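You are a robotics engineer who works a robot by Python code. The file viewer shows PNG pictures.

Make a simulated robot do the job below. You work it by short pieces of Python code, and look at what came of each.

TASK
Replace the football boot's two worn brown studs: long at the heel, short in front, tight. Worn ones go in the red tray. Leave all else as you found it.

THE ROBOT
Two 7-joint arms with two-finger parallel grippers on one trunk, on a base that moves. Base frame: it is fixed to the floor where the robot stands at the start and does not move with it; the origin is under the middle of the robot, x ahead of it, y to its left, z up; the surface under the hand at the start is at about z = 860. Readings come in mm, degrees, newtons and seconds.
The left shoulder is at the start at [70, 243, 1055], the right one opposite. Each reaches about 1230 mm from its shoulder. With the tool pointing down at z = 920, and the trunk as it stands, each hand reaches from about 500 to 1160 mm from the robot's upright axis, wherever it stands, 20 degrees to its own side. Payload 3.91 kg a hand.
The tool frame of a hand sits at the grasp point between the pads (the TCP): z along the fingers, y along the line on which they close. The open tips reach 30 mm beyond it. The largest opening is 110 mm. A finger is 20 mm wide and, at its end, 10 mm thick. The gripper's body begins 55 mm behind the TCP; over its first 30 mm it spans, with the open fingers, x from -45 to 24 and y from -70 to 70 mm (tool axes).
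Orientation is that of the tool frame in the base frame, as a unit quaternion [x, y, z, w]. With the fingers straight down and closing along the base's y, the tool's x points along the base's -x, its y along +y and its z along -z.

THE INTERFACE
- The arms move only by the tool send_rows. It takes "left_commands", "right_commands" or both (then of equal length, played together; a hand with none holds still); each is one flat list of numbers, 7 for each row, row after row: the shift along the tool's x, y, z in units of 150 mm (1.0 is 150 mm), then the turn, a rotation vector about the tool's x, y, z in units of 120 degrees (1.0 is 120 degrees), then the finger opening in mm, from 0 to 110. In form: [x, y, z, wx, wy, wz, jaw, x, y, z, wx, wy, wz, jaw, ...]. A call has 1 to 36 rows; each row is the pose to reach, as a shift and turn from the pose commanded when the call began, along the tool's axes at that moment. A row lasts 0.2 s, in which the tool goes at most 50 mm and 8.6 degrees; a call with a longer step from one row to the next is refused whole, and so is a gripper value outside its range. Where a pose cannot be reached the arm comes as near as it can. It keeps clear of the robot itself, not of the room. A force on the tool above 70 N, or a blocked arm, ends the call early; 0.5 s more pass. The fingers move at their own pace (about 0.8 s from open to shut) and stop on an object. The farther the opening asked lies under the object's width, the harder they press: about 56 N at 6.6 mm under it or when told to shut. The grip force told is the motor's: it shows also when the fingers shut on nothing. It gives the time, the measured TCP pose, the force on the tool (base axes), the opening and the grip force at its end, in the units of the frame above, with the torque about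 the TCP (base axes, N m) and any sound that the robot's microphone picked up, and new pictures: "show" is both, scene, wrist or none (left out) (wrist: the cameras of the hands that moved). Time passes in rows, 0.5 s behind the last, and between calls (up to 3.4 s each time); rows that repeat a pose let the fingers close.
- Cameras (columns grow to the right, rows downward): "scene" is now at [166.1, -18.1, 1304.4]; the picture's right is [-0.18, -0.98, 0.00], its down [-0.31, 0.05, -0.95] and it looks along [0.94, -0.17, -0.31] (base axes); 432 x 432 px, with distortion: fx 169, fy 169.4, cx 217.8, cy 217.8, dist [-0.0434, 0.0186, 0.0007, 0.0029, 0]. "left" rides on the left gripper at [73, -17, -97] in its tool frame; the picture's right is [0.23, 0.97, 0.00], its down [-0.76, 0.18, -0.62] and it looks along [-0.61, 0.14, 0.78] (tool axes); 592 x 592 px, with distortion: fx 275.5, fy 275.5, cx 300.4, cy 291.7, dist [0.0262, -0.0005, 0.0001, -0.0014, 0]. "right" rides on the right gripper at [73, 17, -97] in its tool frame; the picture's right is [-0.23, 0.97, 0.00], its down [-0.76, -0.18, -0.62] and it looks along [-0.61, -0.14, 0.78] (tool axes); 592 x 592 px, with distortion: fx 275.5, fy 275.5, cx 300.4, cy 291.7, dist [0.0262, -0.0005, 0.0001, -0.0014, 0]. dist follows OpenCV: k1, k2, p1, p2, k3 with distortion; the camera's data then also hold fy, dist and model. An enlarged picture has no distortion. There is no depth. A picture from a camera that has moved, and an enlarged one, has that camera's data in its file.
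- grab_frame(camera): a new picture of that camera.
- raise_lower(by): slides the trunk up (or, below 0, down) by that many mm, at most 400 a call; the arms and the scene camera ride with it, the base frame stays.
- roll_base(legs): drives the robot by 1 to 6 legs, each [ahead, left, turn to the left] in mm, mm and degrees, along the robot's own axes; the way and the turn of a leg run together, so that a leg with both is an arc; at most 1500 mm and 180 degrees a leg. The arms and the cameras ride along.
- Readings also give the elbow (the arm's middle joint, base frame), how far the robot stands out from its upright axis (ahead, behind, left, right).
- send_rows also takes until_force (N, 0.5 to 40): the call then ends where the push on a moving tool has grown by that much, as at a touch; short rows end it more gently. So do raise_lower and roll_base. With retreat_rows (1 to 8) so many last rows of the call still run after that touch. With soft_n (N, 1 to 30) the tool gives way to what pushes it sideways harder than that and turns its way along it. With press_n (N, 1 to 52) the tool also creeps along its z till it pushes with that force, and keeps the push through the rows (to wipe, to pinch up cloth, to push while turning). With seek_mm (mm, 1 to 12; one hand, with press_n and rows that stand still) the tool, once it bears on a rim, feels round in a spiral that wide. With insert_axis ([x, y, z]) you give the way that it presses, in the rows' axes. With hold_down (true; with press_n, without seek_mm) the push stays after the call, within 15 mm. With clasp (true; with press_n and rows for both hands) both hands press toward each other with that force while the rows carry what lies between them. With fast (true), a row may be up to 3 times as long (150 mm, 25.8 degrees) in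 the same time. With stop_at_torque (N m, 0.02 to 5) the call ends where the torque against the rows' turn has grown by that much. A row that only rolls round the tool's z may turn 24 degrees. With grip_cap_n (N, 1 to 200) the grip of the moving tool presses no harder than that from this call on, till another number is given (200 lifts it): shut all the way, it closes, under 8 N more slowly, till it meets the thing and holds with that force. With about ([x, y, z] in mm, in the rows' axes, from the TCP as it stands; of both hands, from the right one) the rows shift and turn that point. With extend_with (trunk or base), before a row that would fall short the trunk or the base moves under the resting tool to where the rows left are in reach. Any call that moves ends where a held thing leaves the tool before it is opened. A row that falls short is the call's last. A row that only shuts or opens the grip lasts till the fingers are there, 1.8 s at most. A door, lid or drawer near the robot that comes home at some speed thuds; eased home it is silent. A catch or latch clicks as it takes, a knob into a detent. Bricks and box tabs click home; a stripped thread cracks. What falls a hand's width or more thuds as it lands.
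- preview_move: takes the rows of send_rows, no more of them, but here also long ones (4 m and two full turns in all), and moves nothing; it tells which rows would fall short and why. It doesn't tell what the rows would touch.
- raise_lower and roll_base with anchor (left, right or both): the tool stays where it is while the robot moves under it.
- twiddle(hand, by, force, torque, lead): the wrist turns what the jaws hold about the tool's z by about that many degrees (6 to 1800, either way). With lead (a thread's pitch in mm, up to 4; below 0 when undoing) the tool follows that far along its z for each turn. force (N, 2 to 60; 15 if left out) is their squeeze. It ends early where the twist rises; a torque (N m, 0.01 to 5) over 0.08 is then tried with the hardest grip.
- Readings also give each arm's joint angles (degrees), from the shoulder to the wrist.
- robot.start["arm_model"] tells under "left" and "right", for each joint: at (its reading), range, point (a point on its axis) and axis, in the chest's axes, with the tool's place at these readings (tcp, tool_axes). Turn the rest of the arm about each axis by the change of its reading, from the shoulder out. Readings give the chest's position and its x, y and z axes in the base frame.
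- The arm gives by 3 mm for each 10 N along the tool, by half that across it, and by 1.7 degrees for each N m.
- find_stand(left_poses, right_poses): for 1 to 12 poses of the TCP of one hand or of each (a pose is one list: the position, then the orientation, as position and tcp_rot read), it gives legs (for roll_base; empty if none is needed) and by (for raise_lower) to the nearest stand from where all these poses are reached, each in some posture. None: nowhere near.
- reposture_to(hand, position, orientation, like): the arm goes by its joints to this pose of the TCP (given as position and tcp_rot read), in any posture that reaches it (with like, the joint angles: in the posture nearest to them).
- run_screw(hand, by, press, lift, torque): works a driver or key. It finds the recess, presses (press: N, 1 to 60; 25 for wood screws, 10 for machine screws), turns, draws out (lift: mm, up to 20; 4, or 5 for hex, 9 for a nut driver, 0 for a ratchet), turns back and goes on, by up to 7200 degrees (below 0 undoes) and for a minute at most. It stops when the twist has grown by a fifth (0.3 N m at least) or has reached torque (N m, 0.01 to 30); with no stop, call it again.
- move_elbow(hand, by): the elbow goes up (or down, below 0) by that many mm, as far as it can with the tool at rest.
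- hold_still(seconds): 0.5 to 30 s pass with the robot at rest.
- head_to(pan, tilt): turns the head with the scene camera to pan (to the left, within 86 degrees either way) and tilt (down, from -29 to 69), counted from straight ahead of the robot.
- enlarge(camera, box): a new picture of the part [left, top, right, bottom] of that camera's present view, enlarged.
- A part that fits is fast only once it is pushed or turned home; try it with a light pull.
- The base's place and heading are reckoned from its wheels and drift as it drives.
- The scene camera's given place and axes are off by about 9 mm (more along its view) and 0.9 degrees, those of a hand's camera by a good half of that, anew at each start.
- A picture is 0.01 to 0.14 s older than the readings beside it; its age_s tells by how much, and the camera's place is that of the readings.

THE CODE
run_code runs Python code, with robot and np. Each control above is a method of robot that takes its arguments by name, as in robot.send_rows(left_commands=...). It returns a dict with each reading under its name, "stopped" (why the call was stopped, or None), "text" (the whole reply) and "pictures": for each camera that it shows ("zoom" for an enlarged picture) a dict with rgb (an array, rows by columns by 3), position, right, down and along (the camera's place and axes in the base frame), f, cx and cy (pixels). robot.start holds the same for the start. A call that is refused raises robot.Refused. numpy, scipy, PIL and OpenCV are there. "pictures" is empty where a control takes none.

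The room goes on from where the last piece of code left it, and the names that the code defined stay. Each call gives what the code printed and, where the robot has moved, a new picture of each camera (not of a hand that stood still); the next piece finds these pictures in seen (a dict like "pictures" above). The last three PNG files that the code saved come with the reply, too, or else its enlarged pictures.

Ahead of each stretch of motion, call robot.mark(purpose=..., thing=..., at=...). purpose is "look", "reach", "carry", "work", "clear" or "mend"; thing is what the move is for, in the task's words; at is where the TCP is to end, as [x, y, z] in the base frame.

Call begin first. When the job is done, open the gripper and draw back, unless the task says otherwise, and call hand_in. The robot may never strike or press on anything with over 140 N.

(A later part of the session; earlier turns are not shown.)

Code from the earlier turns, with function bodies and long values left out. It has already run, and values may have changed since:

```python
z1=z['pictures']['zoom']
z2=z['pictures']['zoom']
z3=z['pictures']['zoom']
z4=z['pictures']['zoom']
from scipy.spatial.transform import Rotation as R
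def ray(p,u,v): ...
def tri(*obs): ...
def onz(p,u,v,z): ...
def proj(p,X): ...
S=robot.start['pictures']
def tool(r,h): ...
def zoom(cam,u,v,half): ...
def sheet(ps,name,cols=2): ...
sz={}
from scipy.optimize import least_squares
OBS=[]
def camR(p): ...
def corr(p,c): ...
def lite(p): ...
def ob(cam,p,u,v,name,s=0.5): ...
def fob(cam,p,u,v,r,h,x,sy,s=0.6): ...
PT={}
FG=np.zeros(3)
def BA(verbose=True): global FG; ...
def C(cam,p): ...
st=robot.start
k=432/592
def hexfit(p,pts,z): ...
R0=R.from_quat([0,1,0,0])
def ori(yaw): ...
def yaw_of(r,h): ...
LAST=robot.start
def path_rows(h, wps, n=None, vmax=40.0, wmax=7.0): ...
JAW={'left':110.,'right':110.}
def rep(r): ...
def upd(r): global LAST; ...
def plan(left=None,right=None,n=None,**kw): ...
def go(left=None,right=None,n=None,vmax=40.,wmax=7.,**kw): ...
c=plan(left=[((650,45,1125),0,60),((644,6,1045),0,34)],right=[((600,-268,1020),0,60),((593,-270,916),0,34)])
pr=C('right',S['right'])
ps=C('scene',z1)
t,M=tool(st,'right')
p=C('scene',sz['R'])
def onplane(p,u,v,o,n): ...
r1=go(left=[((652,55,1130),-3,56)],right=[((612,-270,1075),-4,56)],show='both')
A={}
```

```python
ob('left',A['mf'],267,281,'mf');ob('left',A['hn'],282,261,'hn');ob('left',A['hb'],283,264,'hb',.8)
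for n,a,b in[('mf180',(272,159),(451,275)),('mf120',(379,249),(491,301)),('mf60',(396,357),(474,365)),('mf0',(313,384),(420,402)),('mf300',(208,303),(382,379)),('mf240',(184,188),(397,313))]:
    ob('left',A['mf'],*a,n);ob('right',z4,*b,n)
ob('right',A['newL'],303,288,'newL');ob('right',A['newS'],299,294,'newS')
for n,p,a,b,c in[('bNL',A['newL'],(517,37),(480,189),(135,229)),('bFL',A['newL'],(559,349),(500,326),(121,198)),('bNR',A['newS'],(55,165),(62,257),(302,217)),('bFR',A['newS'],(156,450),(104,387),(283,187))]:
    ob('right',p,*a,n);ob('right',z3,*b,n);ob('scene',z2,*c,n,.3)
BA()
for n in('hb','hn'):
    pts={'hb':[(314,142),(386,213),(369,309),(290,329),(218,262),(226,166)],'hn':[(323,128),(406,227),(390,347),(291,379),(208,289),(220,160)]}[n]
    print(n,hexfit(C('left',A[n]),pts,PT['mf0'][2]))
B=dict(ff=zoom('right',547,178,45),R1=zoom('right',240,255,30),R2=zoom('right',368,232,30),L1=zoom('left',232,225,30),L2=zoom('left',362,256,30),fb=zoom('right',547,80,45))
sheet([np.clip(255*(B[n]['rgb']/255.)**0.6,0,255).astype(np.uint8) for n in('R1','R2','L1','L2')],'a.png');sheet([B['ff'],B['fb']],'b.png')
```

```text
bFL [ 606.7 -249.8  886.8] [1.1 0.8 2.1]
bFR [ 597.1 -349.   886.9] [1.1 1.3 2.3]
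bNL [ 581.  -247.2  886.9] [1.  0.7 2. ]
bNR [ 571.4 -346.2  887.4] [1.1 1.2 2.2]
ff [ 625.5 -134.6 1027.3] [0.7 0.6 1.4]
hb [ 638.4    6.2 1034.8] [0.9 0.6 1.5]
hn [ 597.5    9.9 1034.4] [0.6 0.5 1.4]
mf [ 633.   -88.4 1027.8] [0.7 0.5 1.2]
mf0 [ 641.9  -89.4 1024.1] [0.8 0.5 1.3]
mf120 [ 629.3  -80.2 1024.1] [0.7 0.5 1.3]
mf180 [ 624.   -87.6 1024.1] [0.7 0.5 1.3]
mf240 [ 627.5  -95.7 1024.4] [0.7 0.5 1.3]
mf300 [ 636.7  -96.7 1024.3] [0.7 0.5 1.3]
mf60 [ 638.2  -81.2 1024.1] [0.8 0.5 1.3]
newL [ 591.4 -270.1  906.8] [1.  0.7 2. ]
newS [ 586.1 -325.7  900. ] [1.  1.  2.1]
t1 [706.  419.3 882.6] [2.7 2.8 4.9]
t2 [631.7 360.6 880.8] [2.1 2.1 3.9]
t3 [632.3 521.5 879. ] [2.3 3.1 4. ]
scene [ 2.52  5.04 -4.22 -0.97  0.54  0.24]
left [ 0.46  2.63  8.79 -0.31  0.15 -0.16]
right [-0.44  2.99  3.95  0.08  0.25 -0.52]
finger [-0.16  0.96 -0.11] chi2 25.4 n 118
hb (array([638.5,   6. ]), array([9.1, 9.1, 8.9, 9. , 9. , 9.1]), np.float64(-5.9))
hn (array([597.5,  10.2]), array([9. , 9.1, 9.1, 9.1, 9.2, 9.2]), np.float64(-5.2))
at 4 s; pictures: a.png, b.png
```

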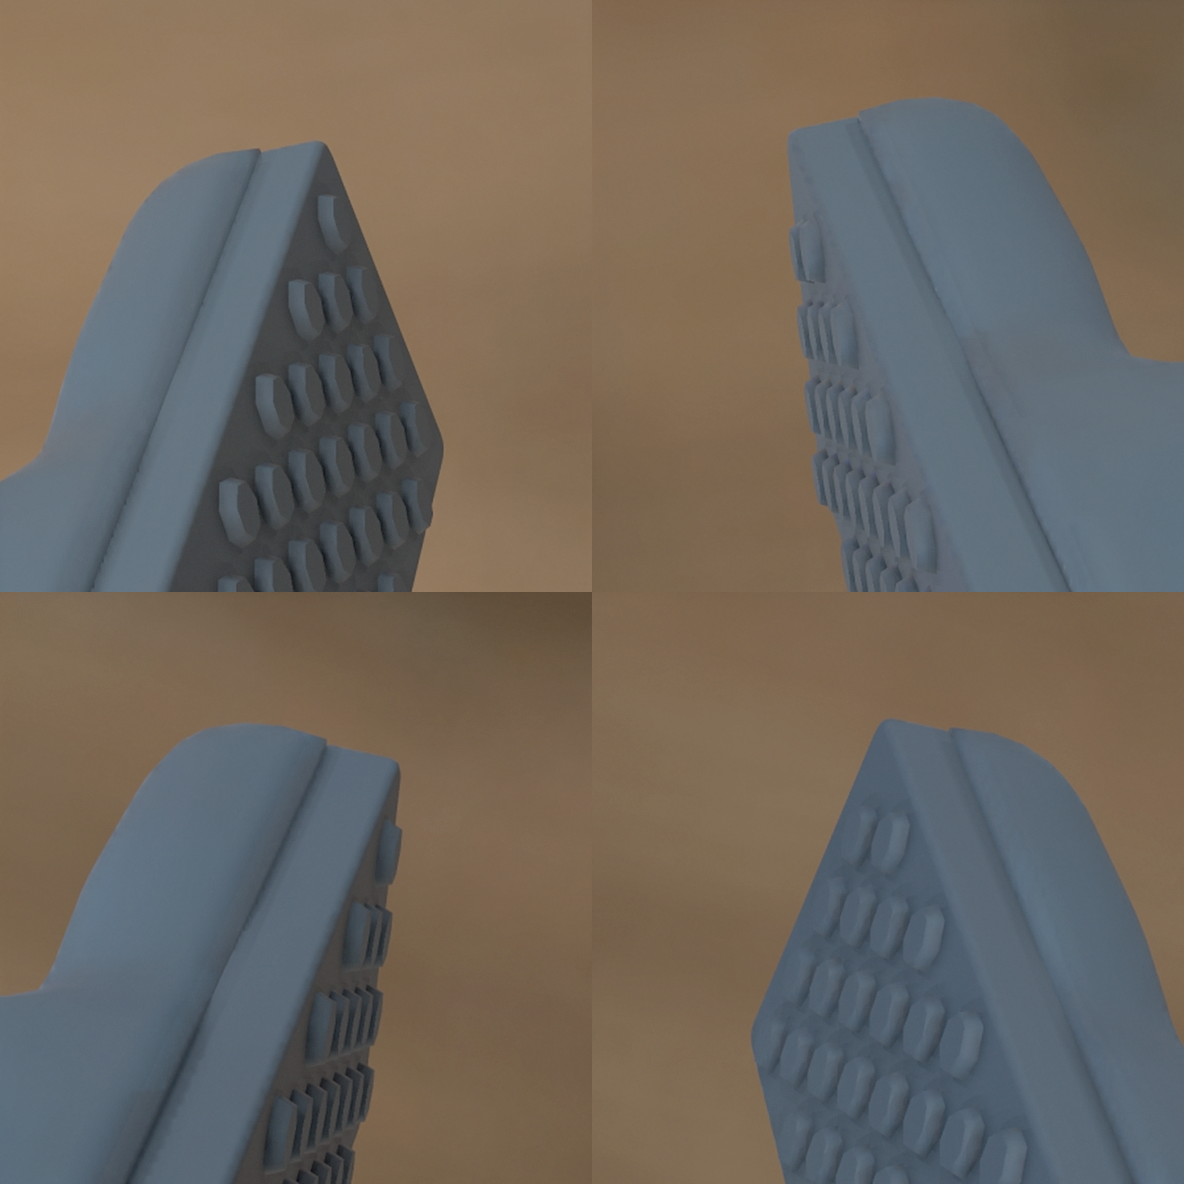

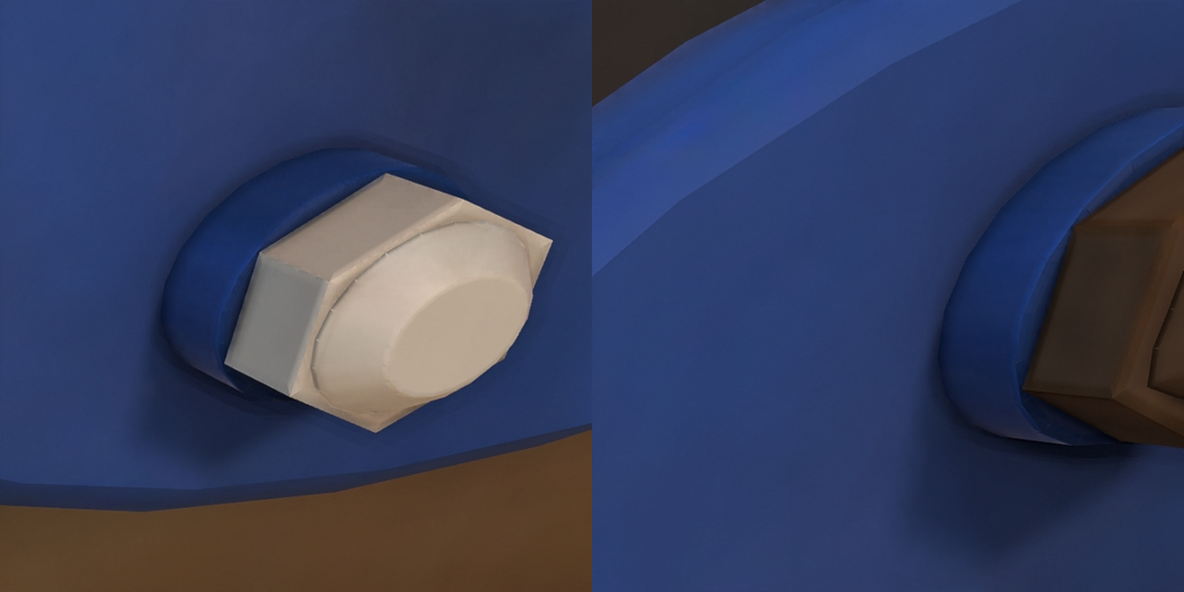

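```python
for n,u,v,x,sy in[('R1',324,138,1,-1),('R1',446,447,-1,-1),('R2',195,130,1,1)]: fob('right',B[n],u,v,r1,'right',x,sy)
for n,u,v,x,sy in[('L1',402,168,1,-1),('L2',291,124,1,1),('L2',157,448,-1,1)]: fob('left',B[n],u,v,r1,'left',x,sy)
ob('right',B['ff'],459,337,'ff')
for n,a,b in[('ff180',(464,199),(167,296)),('ff120',(553,240),(211,322)),('ff0',(376,433),(157,421)),('ff300',(293,395),(113,397)),('ff240',(326,280),(119,333))]:
    ob('right',B['ff'],*a,n);ob('right',z4,*b,n)
BA(False)
def zon(p,u,v,xy):
    o,d=ray(p,u,v);s=((np.array(xy[:2])-o[:2])@d[:2])/(d[:2]@d[:2]);return round(o[2]+s*d[2],1)
print('hex top',PT['ff240'],'bottom',[zon(C('right',B['ff']),*uv,PT[n]) for n,uv in[('ff180',(387,173)),('ff240',(260,252)),('ff300',(225,362))]])
print(PT['hb'],PT['newL'])
r2=go(left=[((PT['hb'][0],PT['hb'][1],1072),-5.5,30)],right=[((594,-271,1010),-5.5,40),((PT['newL'][0],PT['newL'][1],945),-5.5,30)],show='both')
A2={}
for n,cam,X,hf in[('hb','left',PT['hb']-[0,0,8],45),('hn','left',PT['hn']-[0,0,8],45),('mf','left',PT['mf'],45),('newL','right',PT['newL']-[0,0,8],45),('newS','right',PT['newS']-[0,0,5],45)]:
    u,v=proj(C(cam,r2['pictures'][cam]),X);print(n,u,v)
    u=np.clip(u,hf,592-hf);v=np.clip(v,hf,592-hf)
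    A2[n]=zoom(cam,u,v,hf)
sheet([A2[n] for n in('hb','hn','newL','newS')],'a.png');sheet([A2['mf']],'b.png',1)
```

```text
hex top [ 619.96460542 -142.06314951 1024.11586812] bottom [np.float64(1017.0), np.float64(1016.8), np.float64(1016.6)]
[ 638.23310992    6.12142245 1034.96328873] [ 591.30658895 -270.26748479  907.06638934]
t 6.1 stopped None
left [637.7, 4.6, 1071.6] yaw -5.7 z [ 0.002  0.002 -1.   ] F [-0.2, 0.3, 0.3] T [0.01, -0.02, -0.02] open 29.9 grip 0.0 q [111.7, 31.6, -90.8, 112.4, 110.5, -92.6, 75.5]
right [589.8, -272.0, 945.4] yaw -5.6 z [-0.004  0.004 -1.   ] F [0.3, 0.9, 0.0] T [0.0, 0.0, -0.03] open 30.2 grip 0.1 q [97.6, 63.1, -87.7, 128.6, -82.0, 94.6, -108.5]
 | left joints allow a turn about the tool's z of: [250.0, -130.0]
 | right joints allow a turn about the tool's z of: [280.0, -60.0]
hb 299.4434885621999 230.10801394921566
hn 319.4261058538578 148.35728919847853
mf 110.55930703655625 196.6129842478447
newL 302.5034922127426 231.26512502632136
newS 210.70056548689496 247.21227260039632
at 6 s; pictures: scene, right, left, a.png, b.png
```

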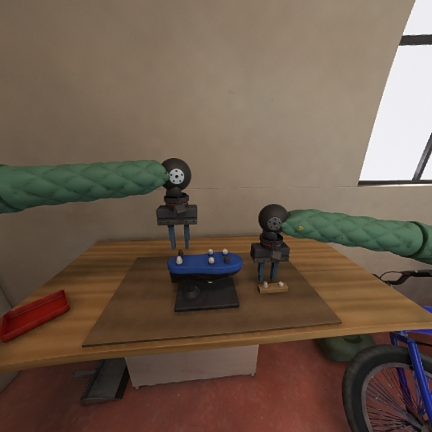

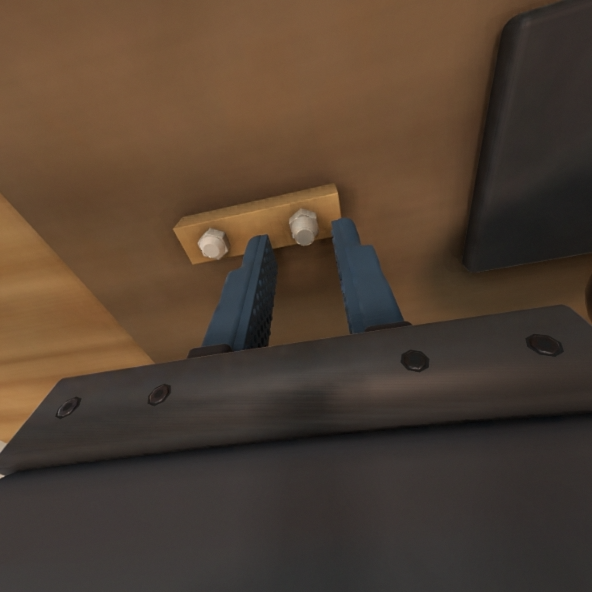

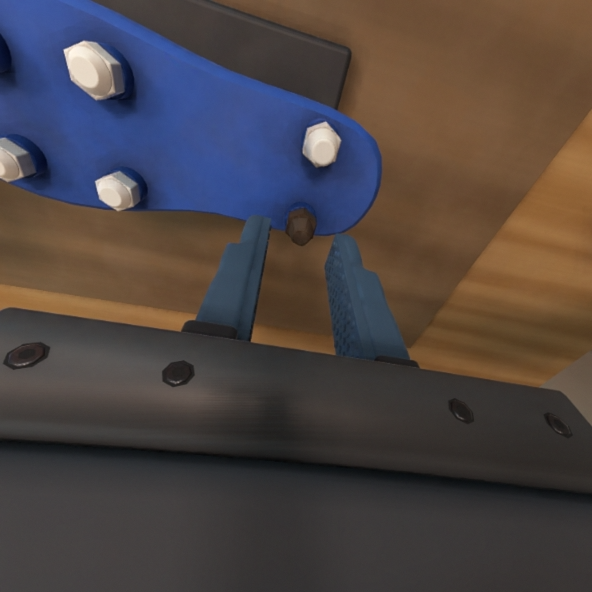

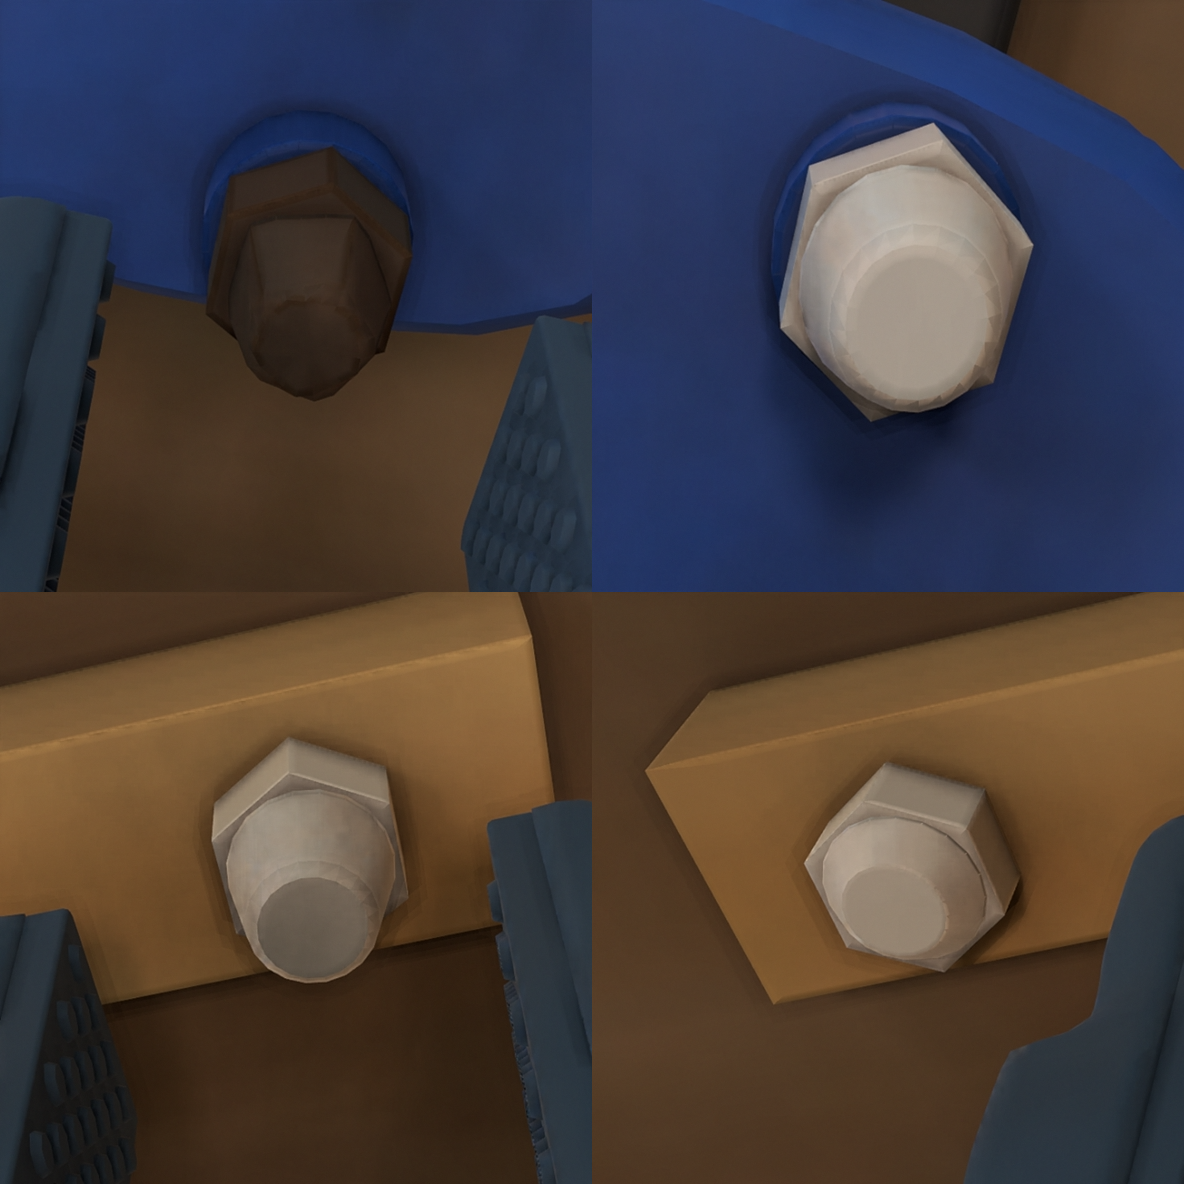

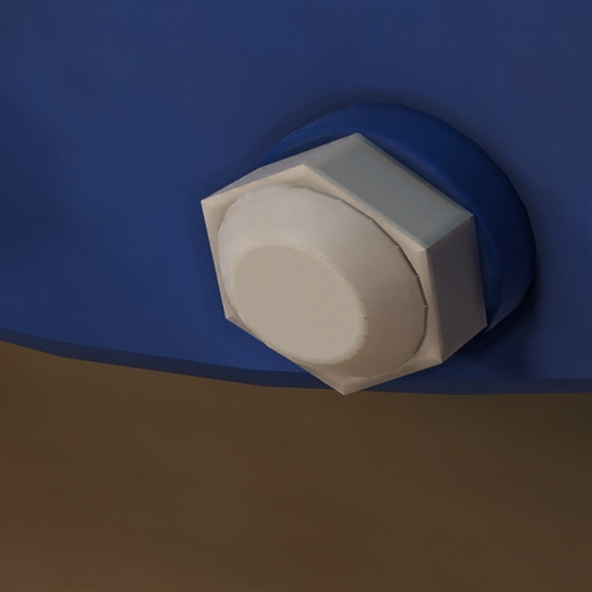

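```python
ob('left',A2['mf'],297,302,'mf')
for n,a in[('mf180',(304,165)),('mf120',(426,250)),('mf60',(442,362)),('mf0',(344,395)),('mf300',(225,318)),('mf240',(201,200))]: ob('left',A2['mf'],*a,n)
ob('left',A2['hn'],325,320,'hn');ob('left',A2['hb'],312,347,'hb',1.)
for n,a,b in[('hn180',(353,139),(323,128)),('hn120',(441,245),(406,227)),('hn60',(402,383),(390,347)),('hn0',(278,421),(291,379)),('hn300',(188,327),(208,289)),('hn240',(219,184),(220,160))]:
    ob('left',A2['hn'],*a,n);ob('left',A['hn'],*b,n)
for n,a,b in[('hb180',(334,185),(314,142)),('hb120',(412,255),(386,213)),('hb60',(384,351),(369,309)),('hb300',(206,315),(218,262)),('hb240',(229,216),(226,166))]:
    ob('left',A2['hb'],*a,n,.7);ob('left',A['hb'],*b,n,.7)
ob('right',A2['newL'],313,335,'newL');ob('right',A2['newS'],300,319,'newS')
ob('right',A2['newL'],531,43,'bNL');ob('right',A2['newS'],54,178,'bNR');ob('right',A2['newS'],183,412,'bFR')
for n,a,b in[('nS180',(276,209),(278,180)),('nS120',(374,235),(371,213)),('nS60',(412,322),(400,318)),('nS0',(352,380),(337,386)),('nS300',(256,355),(244,351)),('nS240',(212,271),(211,251))]:
    ob('right',A2['newS'],*a,n);ob('right',A['newS'],*b,n)
for u,v,x,sy in[(111,218,1,-1),(538,314,1,1),(460,542,-1,1)]: fob('left',A2['hb'],u,v,r2,'left',x,sy)
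for u,v,x,sy in[(68,315,1,-1),(486,229,1,1)]: fob('right',A2['newL'],u,v,r2,'right',x,sy)
BA()
for h,n in(('left','hb'),('right','newL')):
    t,M=tool(r2,h);print(h,M.T@(PT[n]-t))
```

```text
bFL [ 606.5 -249.1  886.8] [0.7 0.5 1.8]
bFR [ 597.4 -348.4  886.6] [0.7 0.8 1.5]
bNL [ 580.7 -246.6  886.7] [0.6 0.4 1.5]
bNR [ 571.5 -345.9  886.8] [0.6 0.8 1.5]
ff [ 624.7 -134.3 1029.3] [0.5 0.5 1.1]
ff0 [ 633.9 -134.7 1024.8] [0.6 0.6 1.3]
ff120 [ 620.9 -126.3 1025.4] [0.5 0.6 1.3]
ff180 [ 615.5 -134.  1025.8] [0.5 0.6 1.3]
ff240 [ 619.2 -141.9 1025.2] [0.5 0.6 1.3]
ff300 [ 628.2 -142.6 1025.6] [0.5 0.6 1.3]
hb [ 637.2    6.4 1036.1] [0.7 0.4 1.4]
hb120 [ 633.2   14.4 1026. ] [0.7 0.4 1.9]
hb180 [ 628.3    7.2 1025.8] [0.7 0.4 2. ]
hb240 [ 6.3170e+02 -9.0000e-01  1.0265e+03] [0.7 0.4 2. ]
hb300 [ 640.8   -1.8 1026.1] [0.8 0.4 2. ]
hb60 [ 642.3   13.4 1026. ] [0.8 0.4 2. ]
hn [ 596.4   10.1 1036.1] [0.4 0.3 1.1]
hn0 [ 605.4    9.3 1025.7] [0.4 0.3 1.5]
hn120 [ 592.8   18.4 1025.5] [0.4 0.3 1.5]
hn180 [ 587.5   11.1 1025.6] [0.4 0.3 1.5]
hn240 [ 591.2    2.7 1025.6] [0.4 0.3 1.6]
hn300 [ 600.2    1.9 1025.5] [0.4 0.3 1.6]
hn60 [ 601.6   17.6 1025.8] [0.4 0.3 1.5]
mf [ 632.1  -87.8 1028.8] [0.5 0.3 1. ]
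mf0 [ 641.   -88.6 1025. ] [0.5 0.4 1. ]
mf120 [ 628.3  -79.5 1025.2] [0.4 0.4 1. ]
mf180 [ 623.1  -86.9 1025.1] [0.4 0.4 1. ]
mf240 [ 626.7  -94.9 1025.2] [0.4 0.4 1. ]
mf300 [ 635.8  -96.  1025.1] [0.5 0.4 1. ]
mf60 [ 637.2  -80.4 1025.1] [0.5 0.4 1. ]
nS0 [ 595.5 -326.5  894.4] [0.9 0.9 2. ]
nS120 [ 582.5 -317.2  894.8] [0.8 0.9 2.1]
nS180 [ 577.6 -324.3  894.7] [0.7 0.9 2.1]
nS240 [ 581.3 -332.9  894.6] [0.8 1.  2. ]
nS300 [ 590.2 -333.5  894.8] [0.8 1.  2. ]
nS60 [ 591.7 -318.3  894.5] [0.8 0.8 2.1]
newL [ 591.2 -269.7  906.5] [0.6 0.4 1.4]
newS [ 586.2 -325.4  899.2] [0.6 0.7 1.4]
t1 [703.1 418.8 884.8] [2.6 2.7 4.8]
t2 [629.2 360.3 883.1] [1.9 2.  3.9]
t3 [629.2 520.1 882.3] [2.1 2.9 3.9]
scene [ 2.82  2.95 -3.78 -1.18  0.48  0.26]
left [-0.99  3.41  8.91  0.15  0.56 -0.07]
right [-2.21  3.45  3.08  0.15  0.74 -0.5 ]
finger [-0.13  1.18 -0.09] chi2 189.6 n 258
  big right (1, -1, 55.9) [2.1 1.2]
  big right (1, 1, 55.9) [2.2 1.4]
  big left (1, -1, 29.9) [-3.1 -1.1]
  big left (1, 1, 29.9) [-2.8 -1.1]
  big left (-1, 1, 29.9) [-2.2 -3.8]
  big right (1, -1, 30.2) [-6.1 -1.7]
  big right (1, 1, 30.2) [-3.9 -1.9]
left [ 0.7384742   1.67588068 35.51446985]
right [-1.34310564  2.30077752 38.91935367]
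at 6 s; pictures: none, as the robot has not moved
```

```python
for h in('left','right'):
    for r in(st,r1,r2):
        t,M=tool(r,h);p=r['pictures'][h]
        print(h,(M.T@(p['position']-t)).round(2),(M.T@camR(p)).T.round(4).ravel(),r[h+'_tcp_rot'])
for r,d in((r1,A),(r2,A2)):
    print(r['pictures']['left']['position'],d['hb']['position'],r['pictures']['right']['position'],d['newL']['position'])
```

```text
left [ 72.49 -17.   -96.16] [ 0.2276  0.9738  0.001  -0.7616  0.1786 -0.6229 -0.6068  0.141   0.7823] [0.0, 1.0, 0.0, -0.001]
left [ 73.43 -17.45 -97.22] [ 2.269e-01  9.739e-01 -7.000e-04 -7.606e-01  1.768e-01 -6.247e-01
 -6.083e-01  1.423e-01  7.809e-01] [0.024, 1.0, 0.002, -0.001]
left [ 73.45 -16.13 -98.67] [ 2.294e-01  9.733e-01  1.000e-04 -7.606e-01  1.793e-01 -6.239e-01
 -6.073e-01  1.431e-01  7.815e-01] [0.05, 0.999, 0.001, 0.001]
right [ 72.49  15.7  -96.56] [-0.2287  0.9735  0.     -0.7601 -0.1786 -0.6248 -0.6083 -0.1429  0.7807] [0.0, 1.0, 0.0, -0.001]
right [ 72.52  15.51 -97.3 ] [-2.281e-01  9.736e-01 -4.000e-04 -7.633e-01 -1.790e-01 -6.208e-01
 -6.045e-01 -1.413e-01  7.840e-01] [0.034, 0.999, 0.0, 0.0]
right [ 71.51  17.39 -95.84] [-2.258e-01  9.742e-01 -4.000e-04 -7.597e-01 -1.764e-01 -6.259e-01
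 -6.098e-01 -1.410e-01  7.799e-01] [0.049, 0.999, 0.002, -0.002]
[ 578.    40.5 1228.2] [ 578.    40.5 1228.2] [ 539.9 -248.7 1172.2] [ 539.9 -248.7 1172.2]
[ 562.8   -4.3 1170.1] [ 562.8   -4.3 1170.1] [ 520.7 -248.1 1041.6] [ 520.7 -248.1 1041.6]
at 6 s; pictures: none, as the robot has not moved
```

```python
MR={};MP={'left':np.array([72.8,-16.8,-97.0]),'right':np.array([72.8,16.8,-97.0])}
a=np.array([-0.6075,0.1422,0.7815]);a/=np.linalg.norm(a);rt=np.array([0.1422,0.6075,0]);rt/=np.linalg.norm(rt)
MR['left']=np.array([rt,np.cross(a,rt),a]).T
a=a*[1,-1,1];rt=rt*[-1,1,1];MR['right']=np.array([rt,np.cross(a,rt),a]).T
def ctool(p,h):
    M=camR(p)@MR[h].T;return np.array(p['position'])-M@MP[h],M
for i,o in enumerate(OBS):
    if not isinstance(o[4],str):
        if o[0]!='scene': tp=ctool(o[1],o[0])
        else:
            h='left' if o[4][0][0][1]>0 else 'right';tp=ctool(S[h],h)
        OBS[i]=o[:4]+((tp,)+o[4][1:],o[5])
BA(False)
import io,contextlib
def BAq(show=()):
    f=io.StringIO()
    with contextlib.redirect_stdout(f): BA()
    for l in f.getvalue().split('\n'):
        w=l.split()
        if w and (w[0] in show or w[0] in('scene','left','right','finger','big')): print(l)
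BAq(('hb','hn','newL','newS','hn0','mf0','ff0','bNL','bNR','nS180','ff','mf'))
for h,n in(('left','hb'),('right','newL')):
    for r in(st,r1,r2):
        t,M=ctool(r['pictures'][h],h);print(h,t.round(1),M[:,2].round(4),np.degrees(np.arctan2(-M[1,0],-M[0,0])).round(2),(M.T@(PT[n]-t)).round(1))
```

```text
bNL [ 581.4 -247.7  885.6] [0.6 0.4 1.5]
bNR [ 572.1 -346.9  885.8] [0.6 0.8 1.5]
ff [ 625.7 -135.3 1027.8] [0.5 0.5 1.1]
ff0 [ 635.  -135.7 1023.2] [0.6 0.6 1.3]
hb [ 638.2    6.2 1034.7] [0.7 0.4 1.4]
hn [ 597.3   10.  1034.5] [0.4 0.3 1.1]
hn0 [ 606.4    9.1 1023.9] [0.5 0.3 1.5]
mf [ 633.2  -88.7 1027. ] [0.5 0.3 1. ]
mf0 [ 642.2  -89.6 1023.2] [0.5 0.4 1. ]
nS180 [ 578.2 -325.3  893.7] [0.7 0.9 2.1]
newL [ 591.9 -270.7  905.5] [0.6 0.4 1.4]
newS [ 586.8 -326.4  898.3] [0.6 0.7 1.4]
scene [ 1.81  5.63 -4.23 -0.95  0.63  0.24]
left [-0.07  2.55 10.18 -0.06  0.2  -0.2 ]
right [-2.16  3.49  4.81  0.14  0.5  -0.49]
finger [-0.14  0.81 -0.14] chi2 54.7 n 258
left [ 739.7  331.6 1195. ] [-0.003  -0.0013 -1.    ] -0.02 [ 101.  -325.1  160.9]
left [ 651.4   54.2 1131.2] [-0.001   0.0049 -1.    ] -2.81 [ 10.8 -49.   96.2]
left [ 637.1    5.4 1073.3] [ 0.0021  0.0018 -1.    ] -5.64 [-0.9  0.8 38.5]
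right [ 662.9 -227.8 1165.9] [-8.e-04 -3.e-04 -1.e+00] -0.05 [ 70.8 -42.9 260.6]
right [ 611.  -270.3 1074.9] [-0.0037  0.0015 -1.    ] -3.91 [ 18.4  -2.  169.5]
right [ 591.4 -271.4  944.4] [-0.0013  0.0038 -1.    ] -5.49 [-0.4  0.6 39. ]
at 6 s; pictures: none, as the robot has not moved
```

```python
def now(h):
    p=robot.grab_frame(camera=h)['pictures'][h];return ctool(p,h)+(p,)
def path_rows(h,wps,n=None,vmax=40.,wmax=7.):
    from scipy.interpolate import PchipInterpolator
    t,M=POSE[h];Rc=R.from_matrix(M)
    pts=[np.r_[0,0,0,0,0,0,JAW[h]]]
    for p,y,j in wps:
        Rt=y if isinstance(y,R) else ori(y)
        pts.append(np.r_[M.T@(np.array(p,float)-t),np.degrees((Rc.inv()*Rt).as_rotvec()),j])
    pts=np.array(pts);d=np.diff(pts,axis=0)
    L=np.maximum(np.maximum(np.linalg.norm(d[:,:3],axis=1)/vmax,np.linalg.norm(d[:,3:6],axis=1)/wmax),1e-3)
    s=np.r_[0,np.cumsum(L)]
    if n is None: n=max(2,int(np.ceil(s[-1]*1.45))+1)
    u=np.arange(1,n+1)/n;u=0.3*u+0.7*(3*u**2-2*u**3)
    Q=PchipInterpolator(s,pts)(u*s[-1])
    Q[:,:3]/=150;Q[:,3:6]/=120;Q[:,6]=np.clip(Q[:,6],0,110)
    return Q
POSE={};PIC={}
def sync():
    for h in('left','right'):
        t,M,p=now(h);POSE[h]=(t,M);PIC[h]=p
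def upd(r,hands=('left','right')):
    global LAST
    LAST={**LAST,**r};sync()
    print('t',r['time_s'],'stopped',r['stopped'])
    for h in hands:
        t,M=POSE[h]
        print(h,t.round(1),'yaw',np.degrees(np.arctan2(-M[1,0],-M[0,0])).round(1),'z',M[:,2].round(3),'F',LAST[h+'_contact_force'],'T',LAST[h+'_wrist_torque'],'open',LAST[h+'_opening'],'grip',LAST[h+'_grip_force'],'q',LAST[h+'_joint angles'])
    for l in r['text'].split('\n'):
        if not any(l.startswith(a) for a in('left_','right_','time_s','trunk','robot x','stands','chest','head pan')): print(' |',l)
    return r
def look(cam,X,half=45):
    p=robot.grab_frame(camera=cam)['pictures'][cam];u,v=proj(C(cam,p),X);W=p['rgb'].shape[0]
    return zoom(cam,np.clip(u,half,W-half),np.clip(v,half,W-half),half)
def br(p,g=.7): return np.clip(255*(p['rgb']/255.)**g,0,255).astype(np.uint8)
sync()
HB=PT['hb'][:2].copy();NL=PT['newL'][:2].copy();NS=PT['newS'][:2].copy()
r=go(left=[((*HB,1047.8),-5.6,24)],right=[((*NL,917.3),-5.5,24)],n=5)
D=[look('left',(*HB,1022),40),look('right',(*NL,892),40),look('scene',(*HB,1022),12),look('scene',(*NL,892),12)]
sheet([br(p) for p in D],'a.png')
```

```text
t 7.5 stopped None
left [ 639.2    5.8 1046.4] yaw -5.7 z [-0.004 -0.002 -1.   ] F [-0.4, -0.5, 0.7] T [0.01, 0.01, 0.01] open 24.7 grip 0.0 q [110.5, 32.0, -92.2, 113.4, 109.1, -90.9, 75.6]
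right [ 591.9 -271.1  918.8] yaw -5.5 z [ 0.004 -0.005 -1.   ] F [-0.5, 0.2, -0.6] T [-0.02, 0.01, -0.02] open 24.4 grip 0.1 q [96.5, 63.1, -89.7, 129.0, -84.7, 92.9, -108.4]
 | left joints allow a turn about the tool's z of: [250.0, -100.0]
 | right joints allow a turn about the tool's z of: [280.0, -60.0]
at 8 s; pictures: scene, right, left, a.png
```

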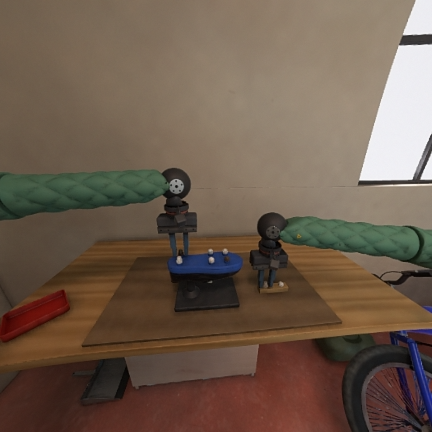

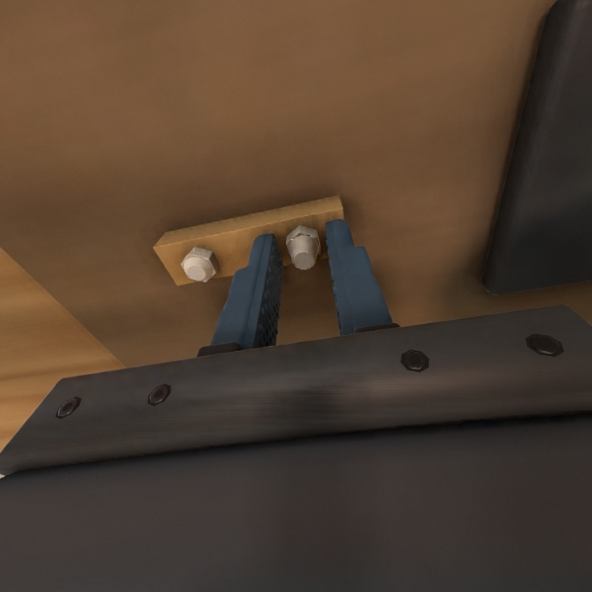

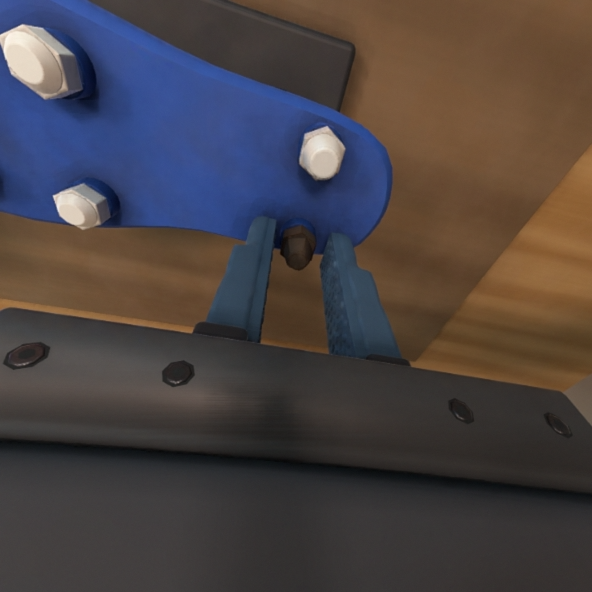

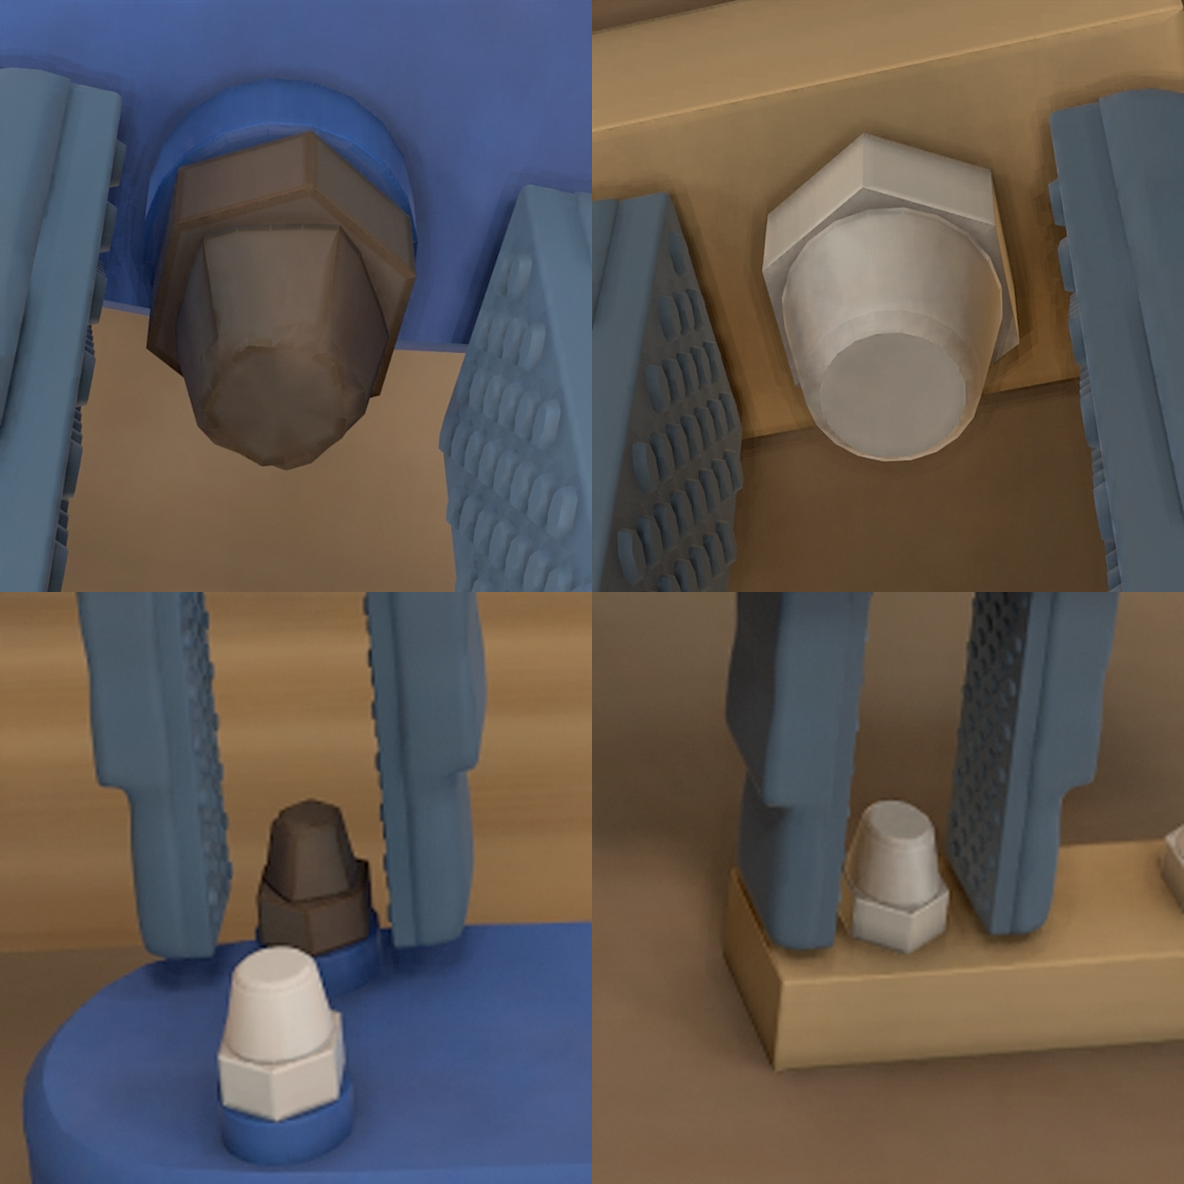

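```python
def rel(h,ph,uvh,psn,uvs,f1,f2):
    # point in tool frame from hand camera ray + scene offset from the near fingertip corners' middle
    t,M=ctool(ph,h);pc=C(h,ph);sc=C('scene',psn);k=432/592
    mid=proj(sc,t+M@[10+FG[0],0,30+FG[2]]);tgt=mid+(np.array(uvs)-(np.array(f1)+np.array(f2))/2)*k
    f=lambda x:np.r_[(proj(pc,t+M@x)-uvh)/pc['f']*150,(proj(sc,t+M@x)-tgt)/sc['f']*550]
    so=least_squares(f,[9,0,25.]);return so.x.round(2),so.fun.round(2)
print('L c180 top',rel('left',D[0],(312,186),D[2],(311,315),(213,365),(394,355)))
print('R c180 top',rel('right',D[1],(272,186),D[3],(320,321),(244,354),(399,342)))
print('R c180 bot',rel('right',D[1],(273,133),D[3],(317,360),(244,354),(399,342)))
def pnp(h,ph,obs):
    # obs: (corner deg in tool frame from +x, height above hex bottom, u, v); returns hex-bottom centre in the tool frame and its roll
    t,M=ctool(ph,h);pc=C(h,ph)
    def f(x):
        return np.concatenate([proj(pc,t+M@(x[:3]+[(9.24 if a is not None else 0)*np.cos(np.radians((a or 0)+x[3])),(9.24 if a is not None else 0)*np.sin(np.radians((a or 0)+x[3])),-hh]))-[u,v] for a,hh,u,v in obs])
    so=least_squares(f,[0,0,31,0.]);return so.x.round(2),np.abs(so.fun).max().round(1)
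print(pnp('left',D[0],[(0,0,312,130),(0,7,312,186),(60,0,408,214),(60,7,415,275),(-60,0,179,168),(-60,7,172,225),(-120,7,146,346)]))
print(pnp('right',D[1],[(0,0,273,133),(0,7,272,186),(60,0,399,170),(60,7,405,224),(-60,0,176,213),(-60,7,170,272),(120,7,427,345)]))
```

```text
L c180 top (array([10.15, -1.33, 22.21]), array([-0.34, -0.04, -0.39,  0.01]))
R c180 top (array([ 9.8 ,  0.57, 24.55]), array([0.12, 0.05, 0.14, 0.05]))
R c180 bot (array([ 9.99,  0.58, 32.08]), array([0.01, 0.  , 0.01, 0.  ]))
(array([-0.81, -0.54, 33.36, -0.67]), np.float64(6.2))
(array([ 0.1 ,  0.27, 33.14,  0.7 ]), np.float64(5.4))
at 8 s; pictures: none, as the robot has not moved
```

```python
def rows(*rs): # each: dx,dy,dz (mm), roll about z (deg), jaw
    return [float(a) for x,y,z,w,j in rs for a in(x/150,y/150,z/150,0,0,w/120,j)]
L=(0.7,-1.0,-1.4,0);Rr=(0.6,0.4,0.5,0)
r=upd(robot.send_rows(left_commands=rows((*L,24),(*L,8),(*L,8)),right_commands=rows((*Rr,24),(*Rr,11),(*Rr,11))))
JAW.update(left=8,right=11)
D=[look('left',(*HB,1022),40),look('right',(*NL,892),40),look('scene',(*HB,1022),12),look('scene',(*NL,892),12)]
sheet([br(p) for p in D],'a.png')
```

```text
t 8.9 stopped None
left [ 638.     5.5 1047.7] yaw -5.6 z [ 0.006 -0.003 -1.   ] F [1.6, -0.8, 0.0] T [-0.02, -0.02, -0.02] open 16.4 grip 49.4 q [110.6, 31.9, -92.1, 113.6, 108.7, -90.7, 75.9]
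right [ 591.5 -270.5  919. ] yaw -5.5 z [ 0.003 -0.004 -1.   ] F [0.7, 0.3, 0.7] T [-0.01, -0.05, 0.02] open 16.2 grip 40.8 q [96.5, 63.1, -89.7, 129.0, -84.7, 92.9, -108.4]
 | left joints allow a turn about the tool's z of: [250.0, -100.0]
 | right joints allow a turn about the tool's z of: [280.0, -60.0]
at 9 s; pictures: scene, right, left, a.png
```

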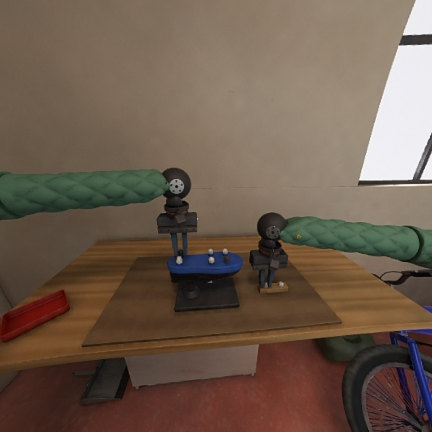

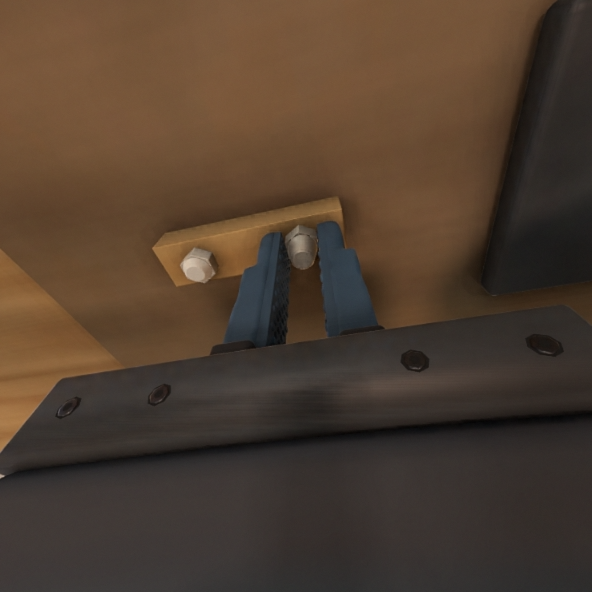

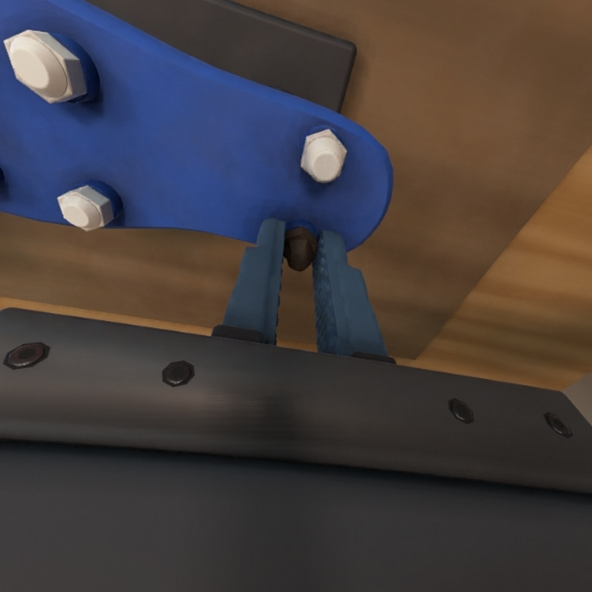

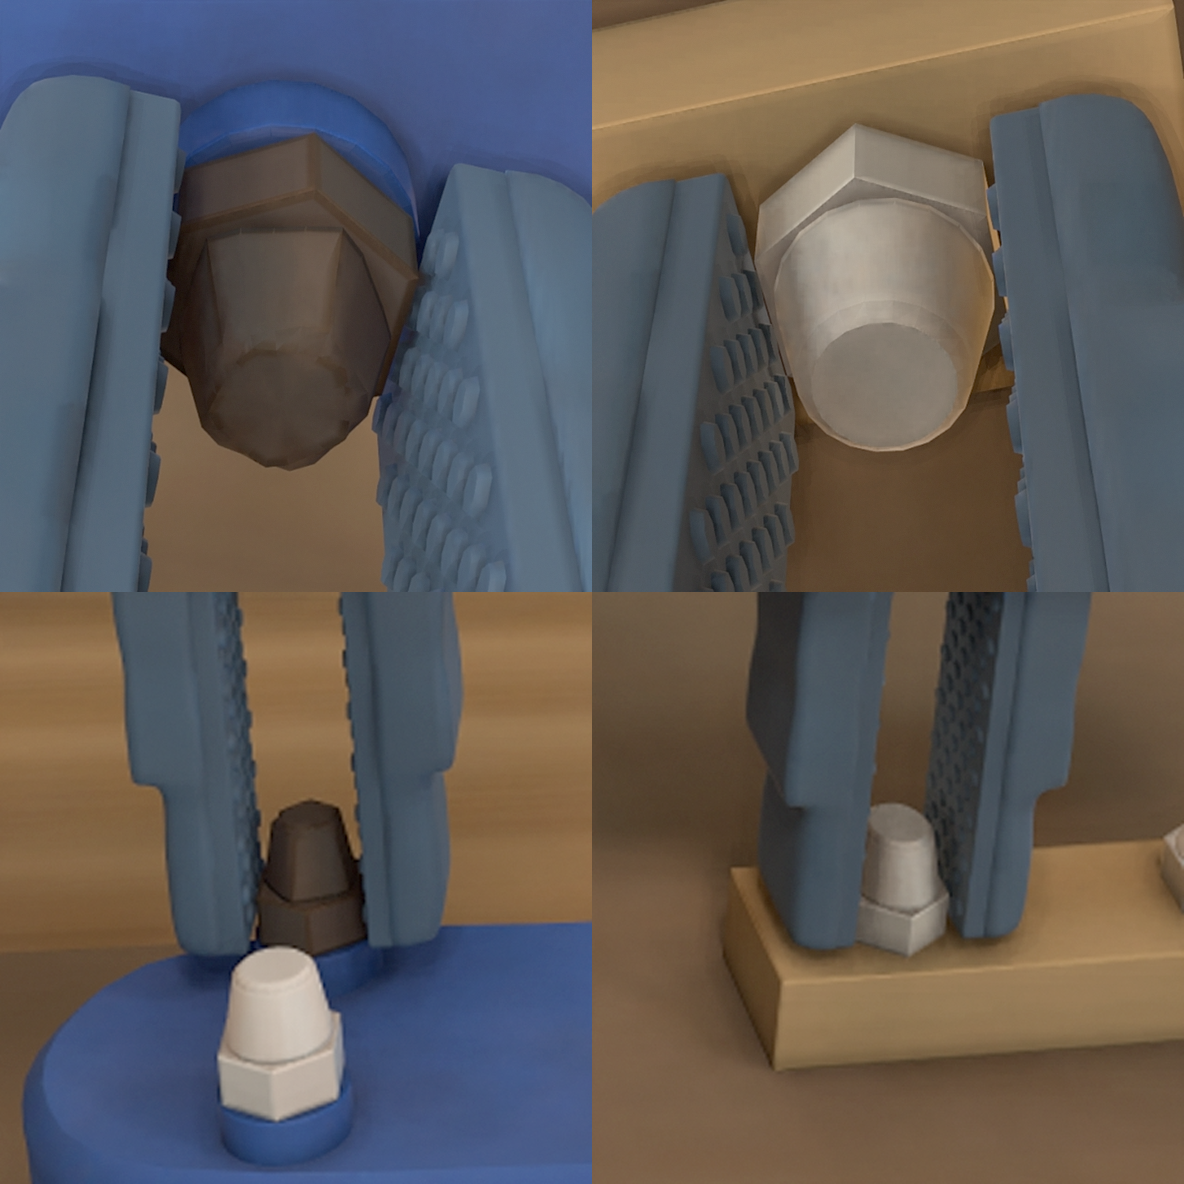

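```python
GRIPL0=(POSE['left'][0].copy(),np.array(LAST['left_position']))
DR0=D[1]
robot.mark(purpose='work',thing='unscrew the worn brown heel stud',at=[*HB,1048])
r=upd(robot.send_rows(left_commands=rows(*[(0,0,0,-w,0) for w in(4,9,14,20)]),stop_at_torque=1.2),('left',))
JAW['left']=0
D=[look('left',(*HB,1022),40),look('scene',(*HB,1022),12),robot.enlarge(camera='scene',box=[160,230,260,330])['pictures']['zoom'],z1]
sheet([br(p) for p in D],'a.png')
```

```text
t 10.1 stopped None
left [ 637.5    5.  1047.9] yaw 13.9 z [-0.001  0.002 -1.   ] F [1.8, 4.0, 0.0] T [0.1, -0.12, -0.14] open 16.4 grip 49.6 q [112.5, 31.7, -94.2, 113.4, 110.0, -89.5, 94.9]
 | left joints allow a turn about the tool's z of: [270.0, -80.0]
at 10 s; pictures: scene, left, a.png
```

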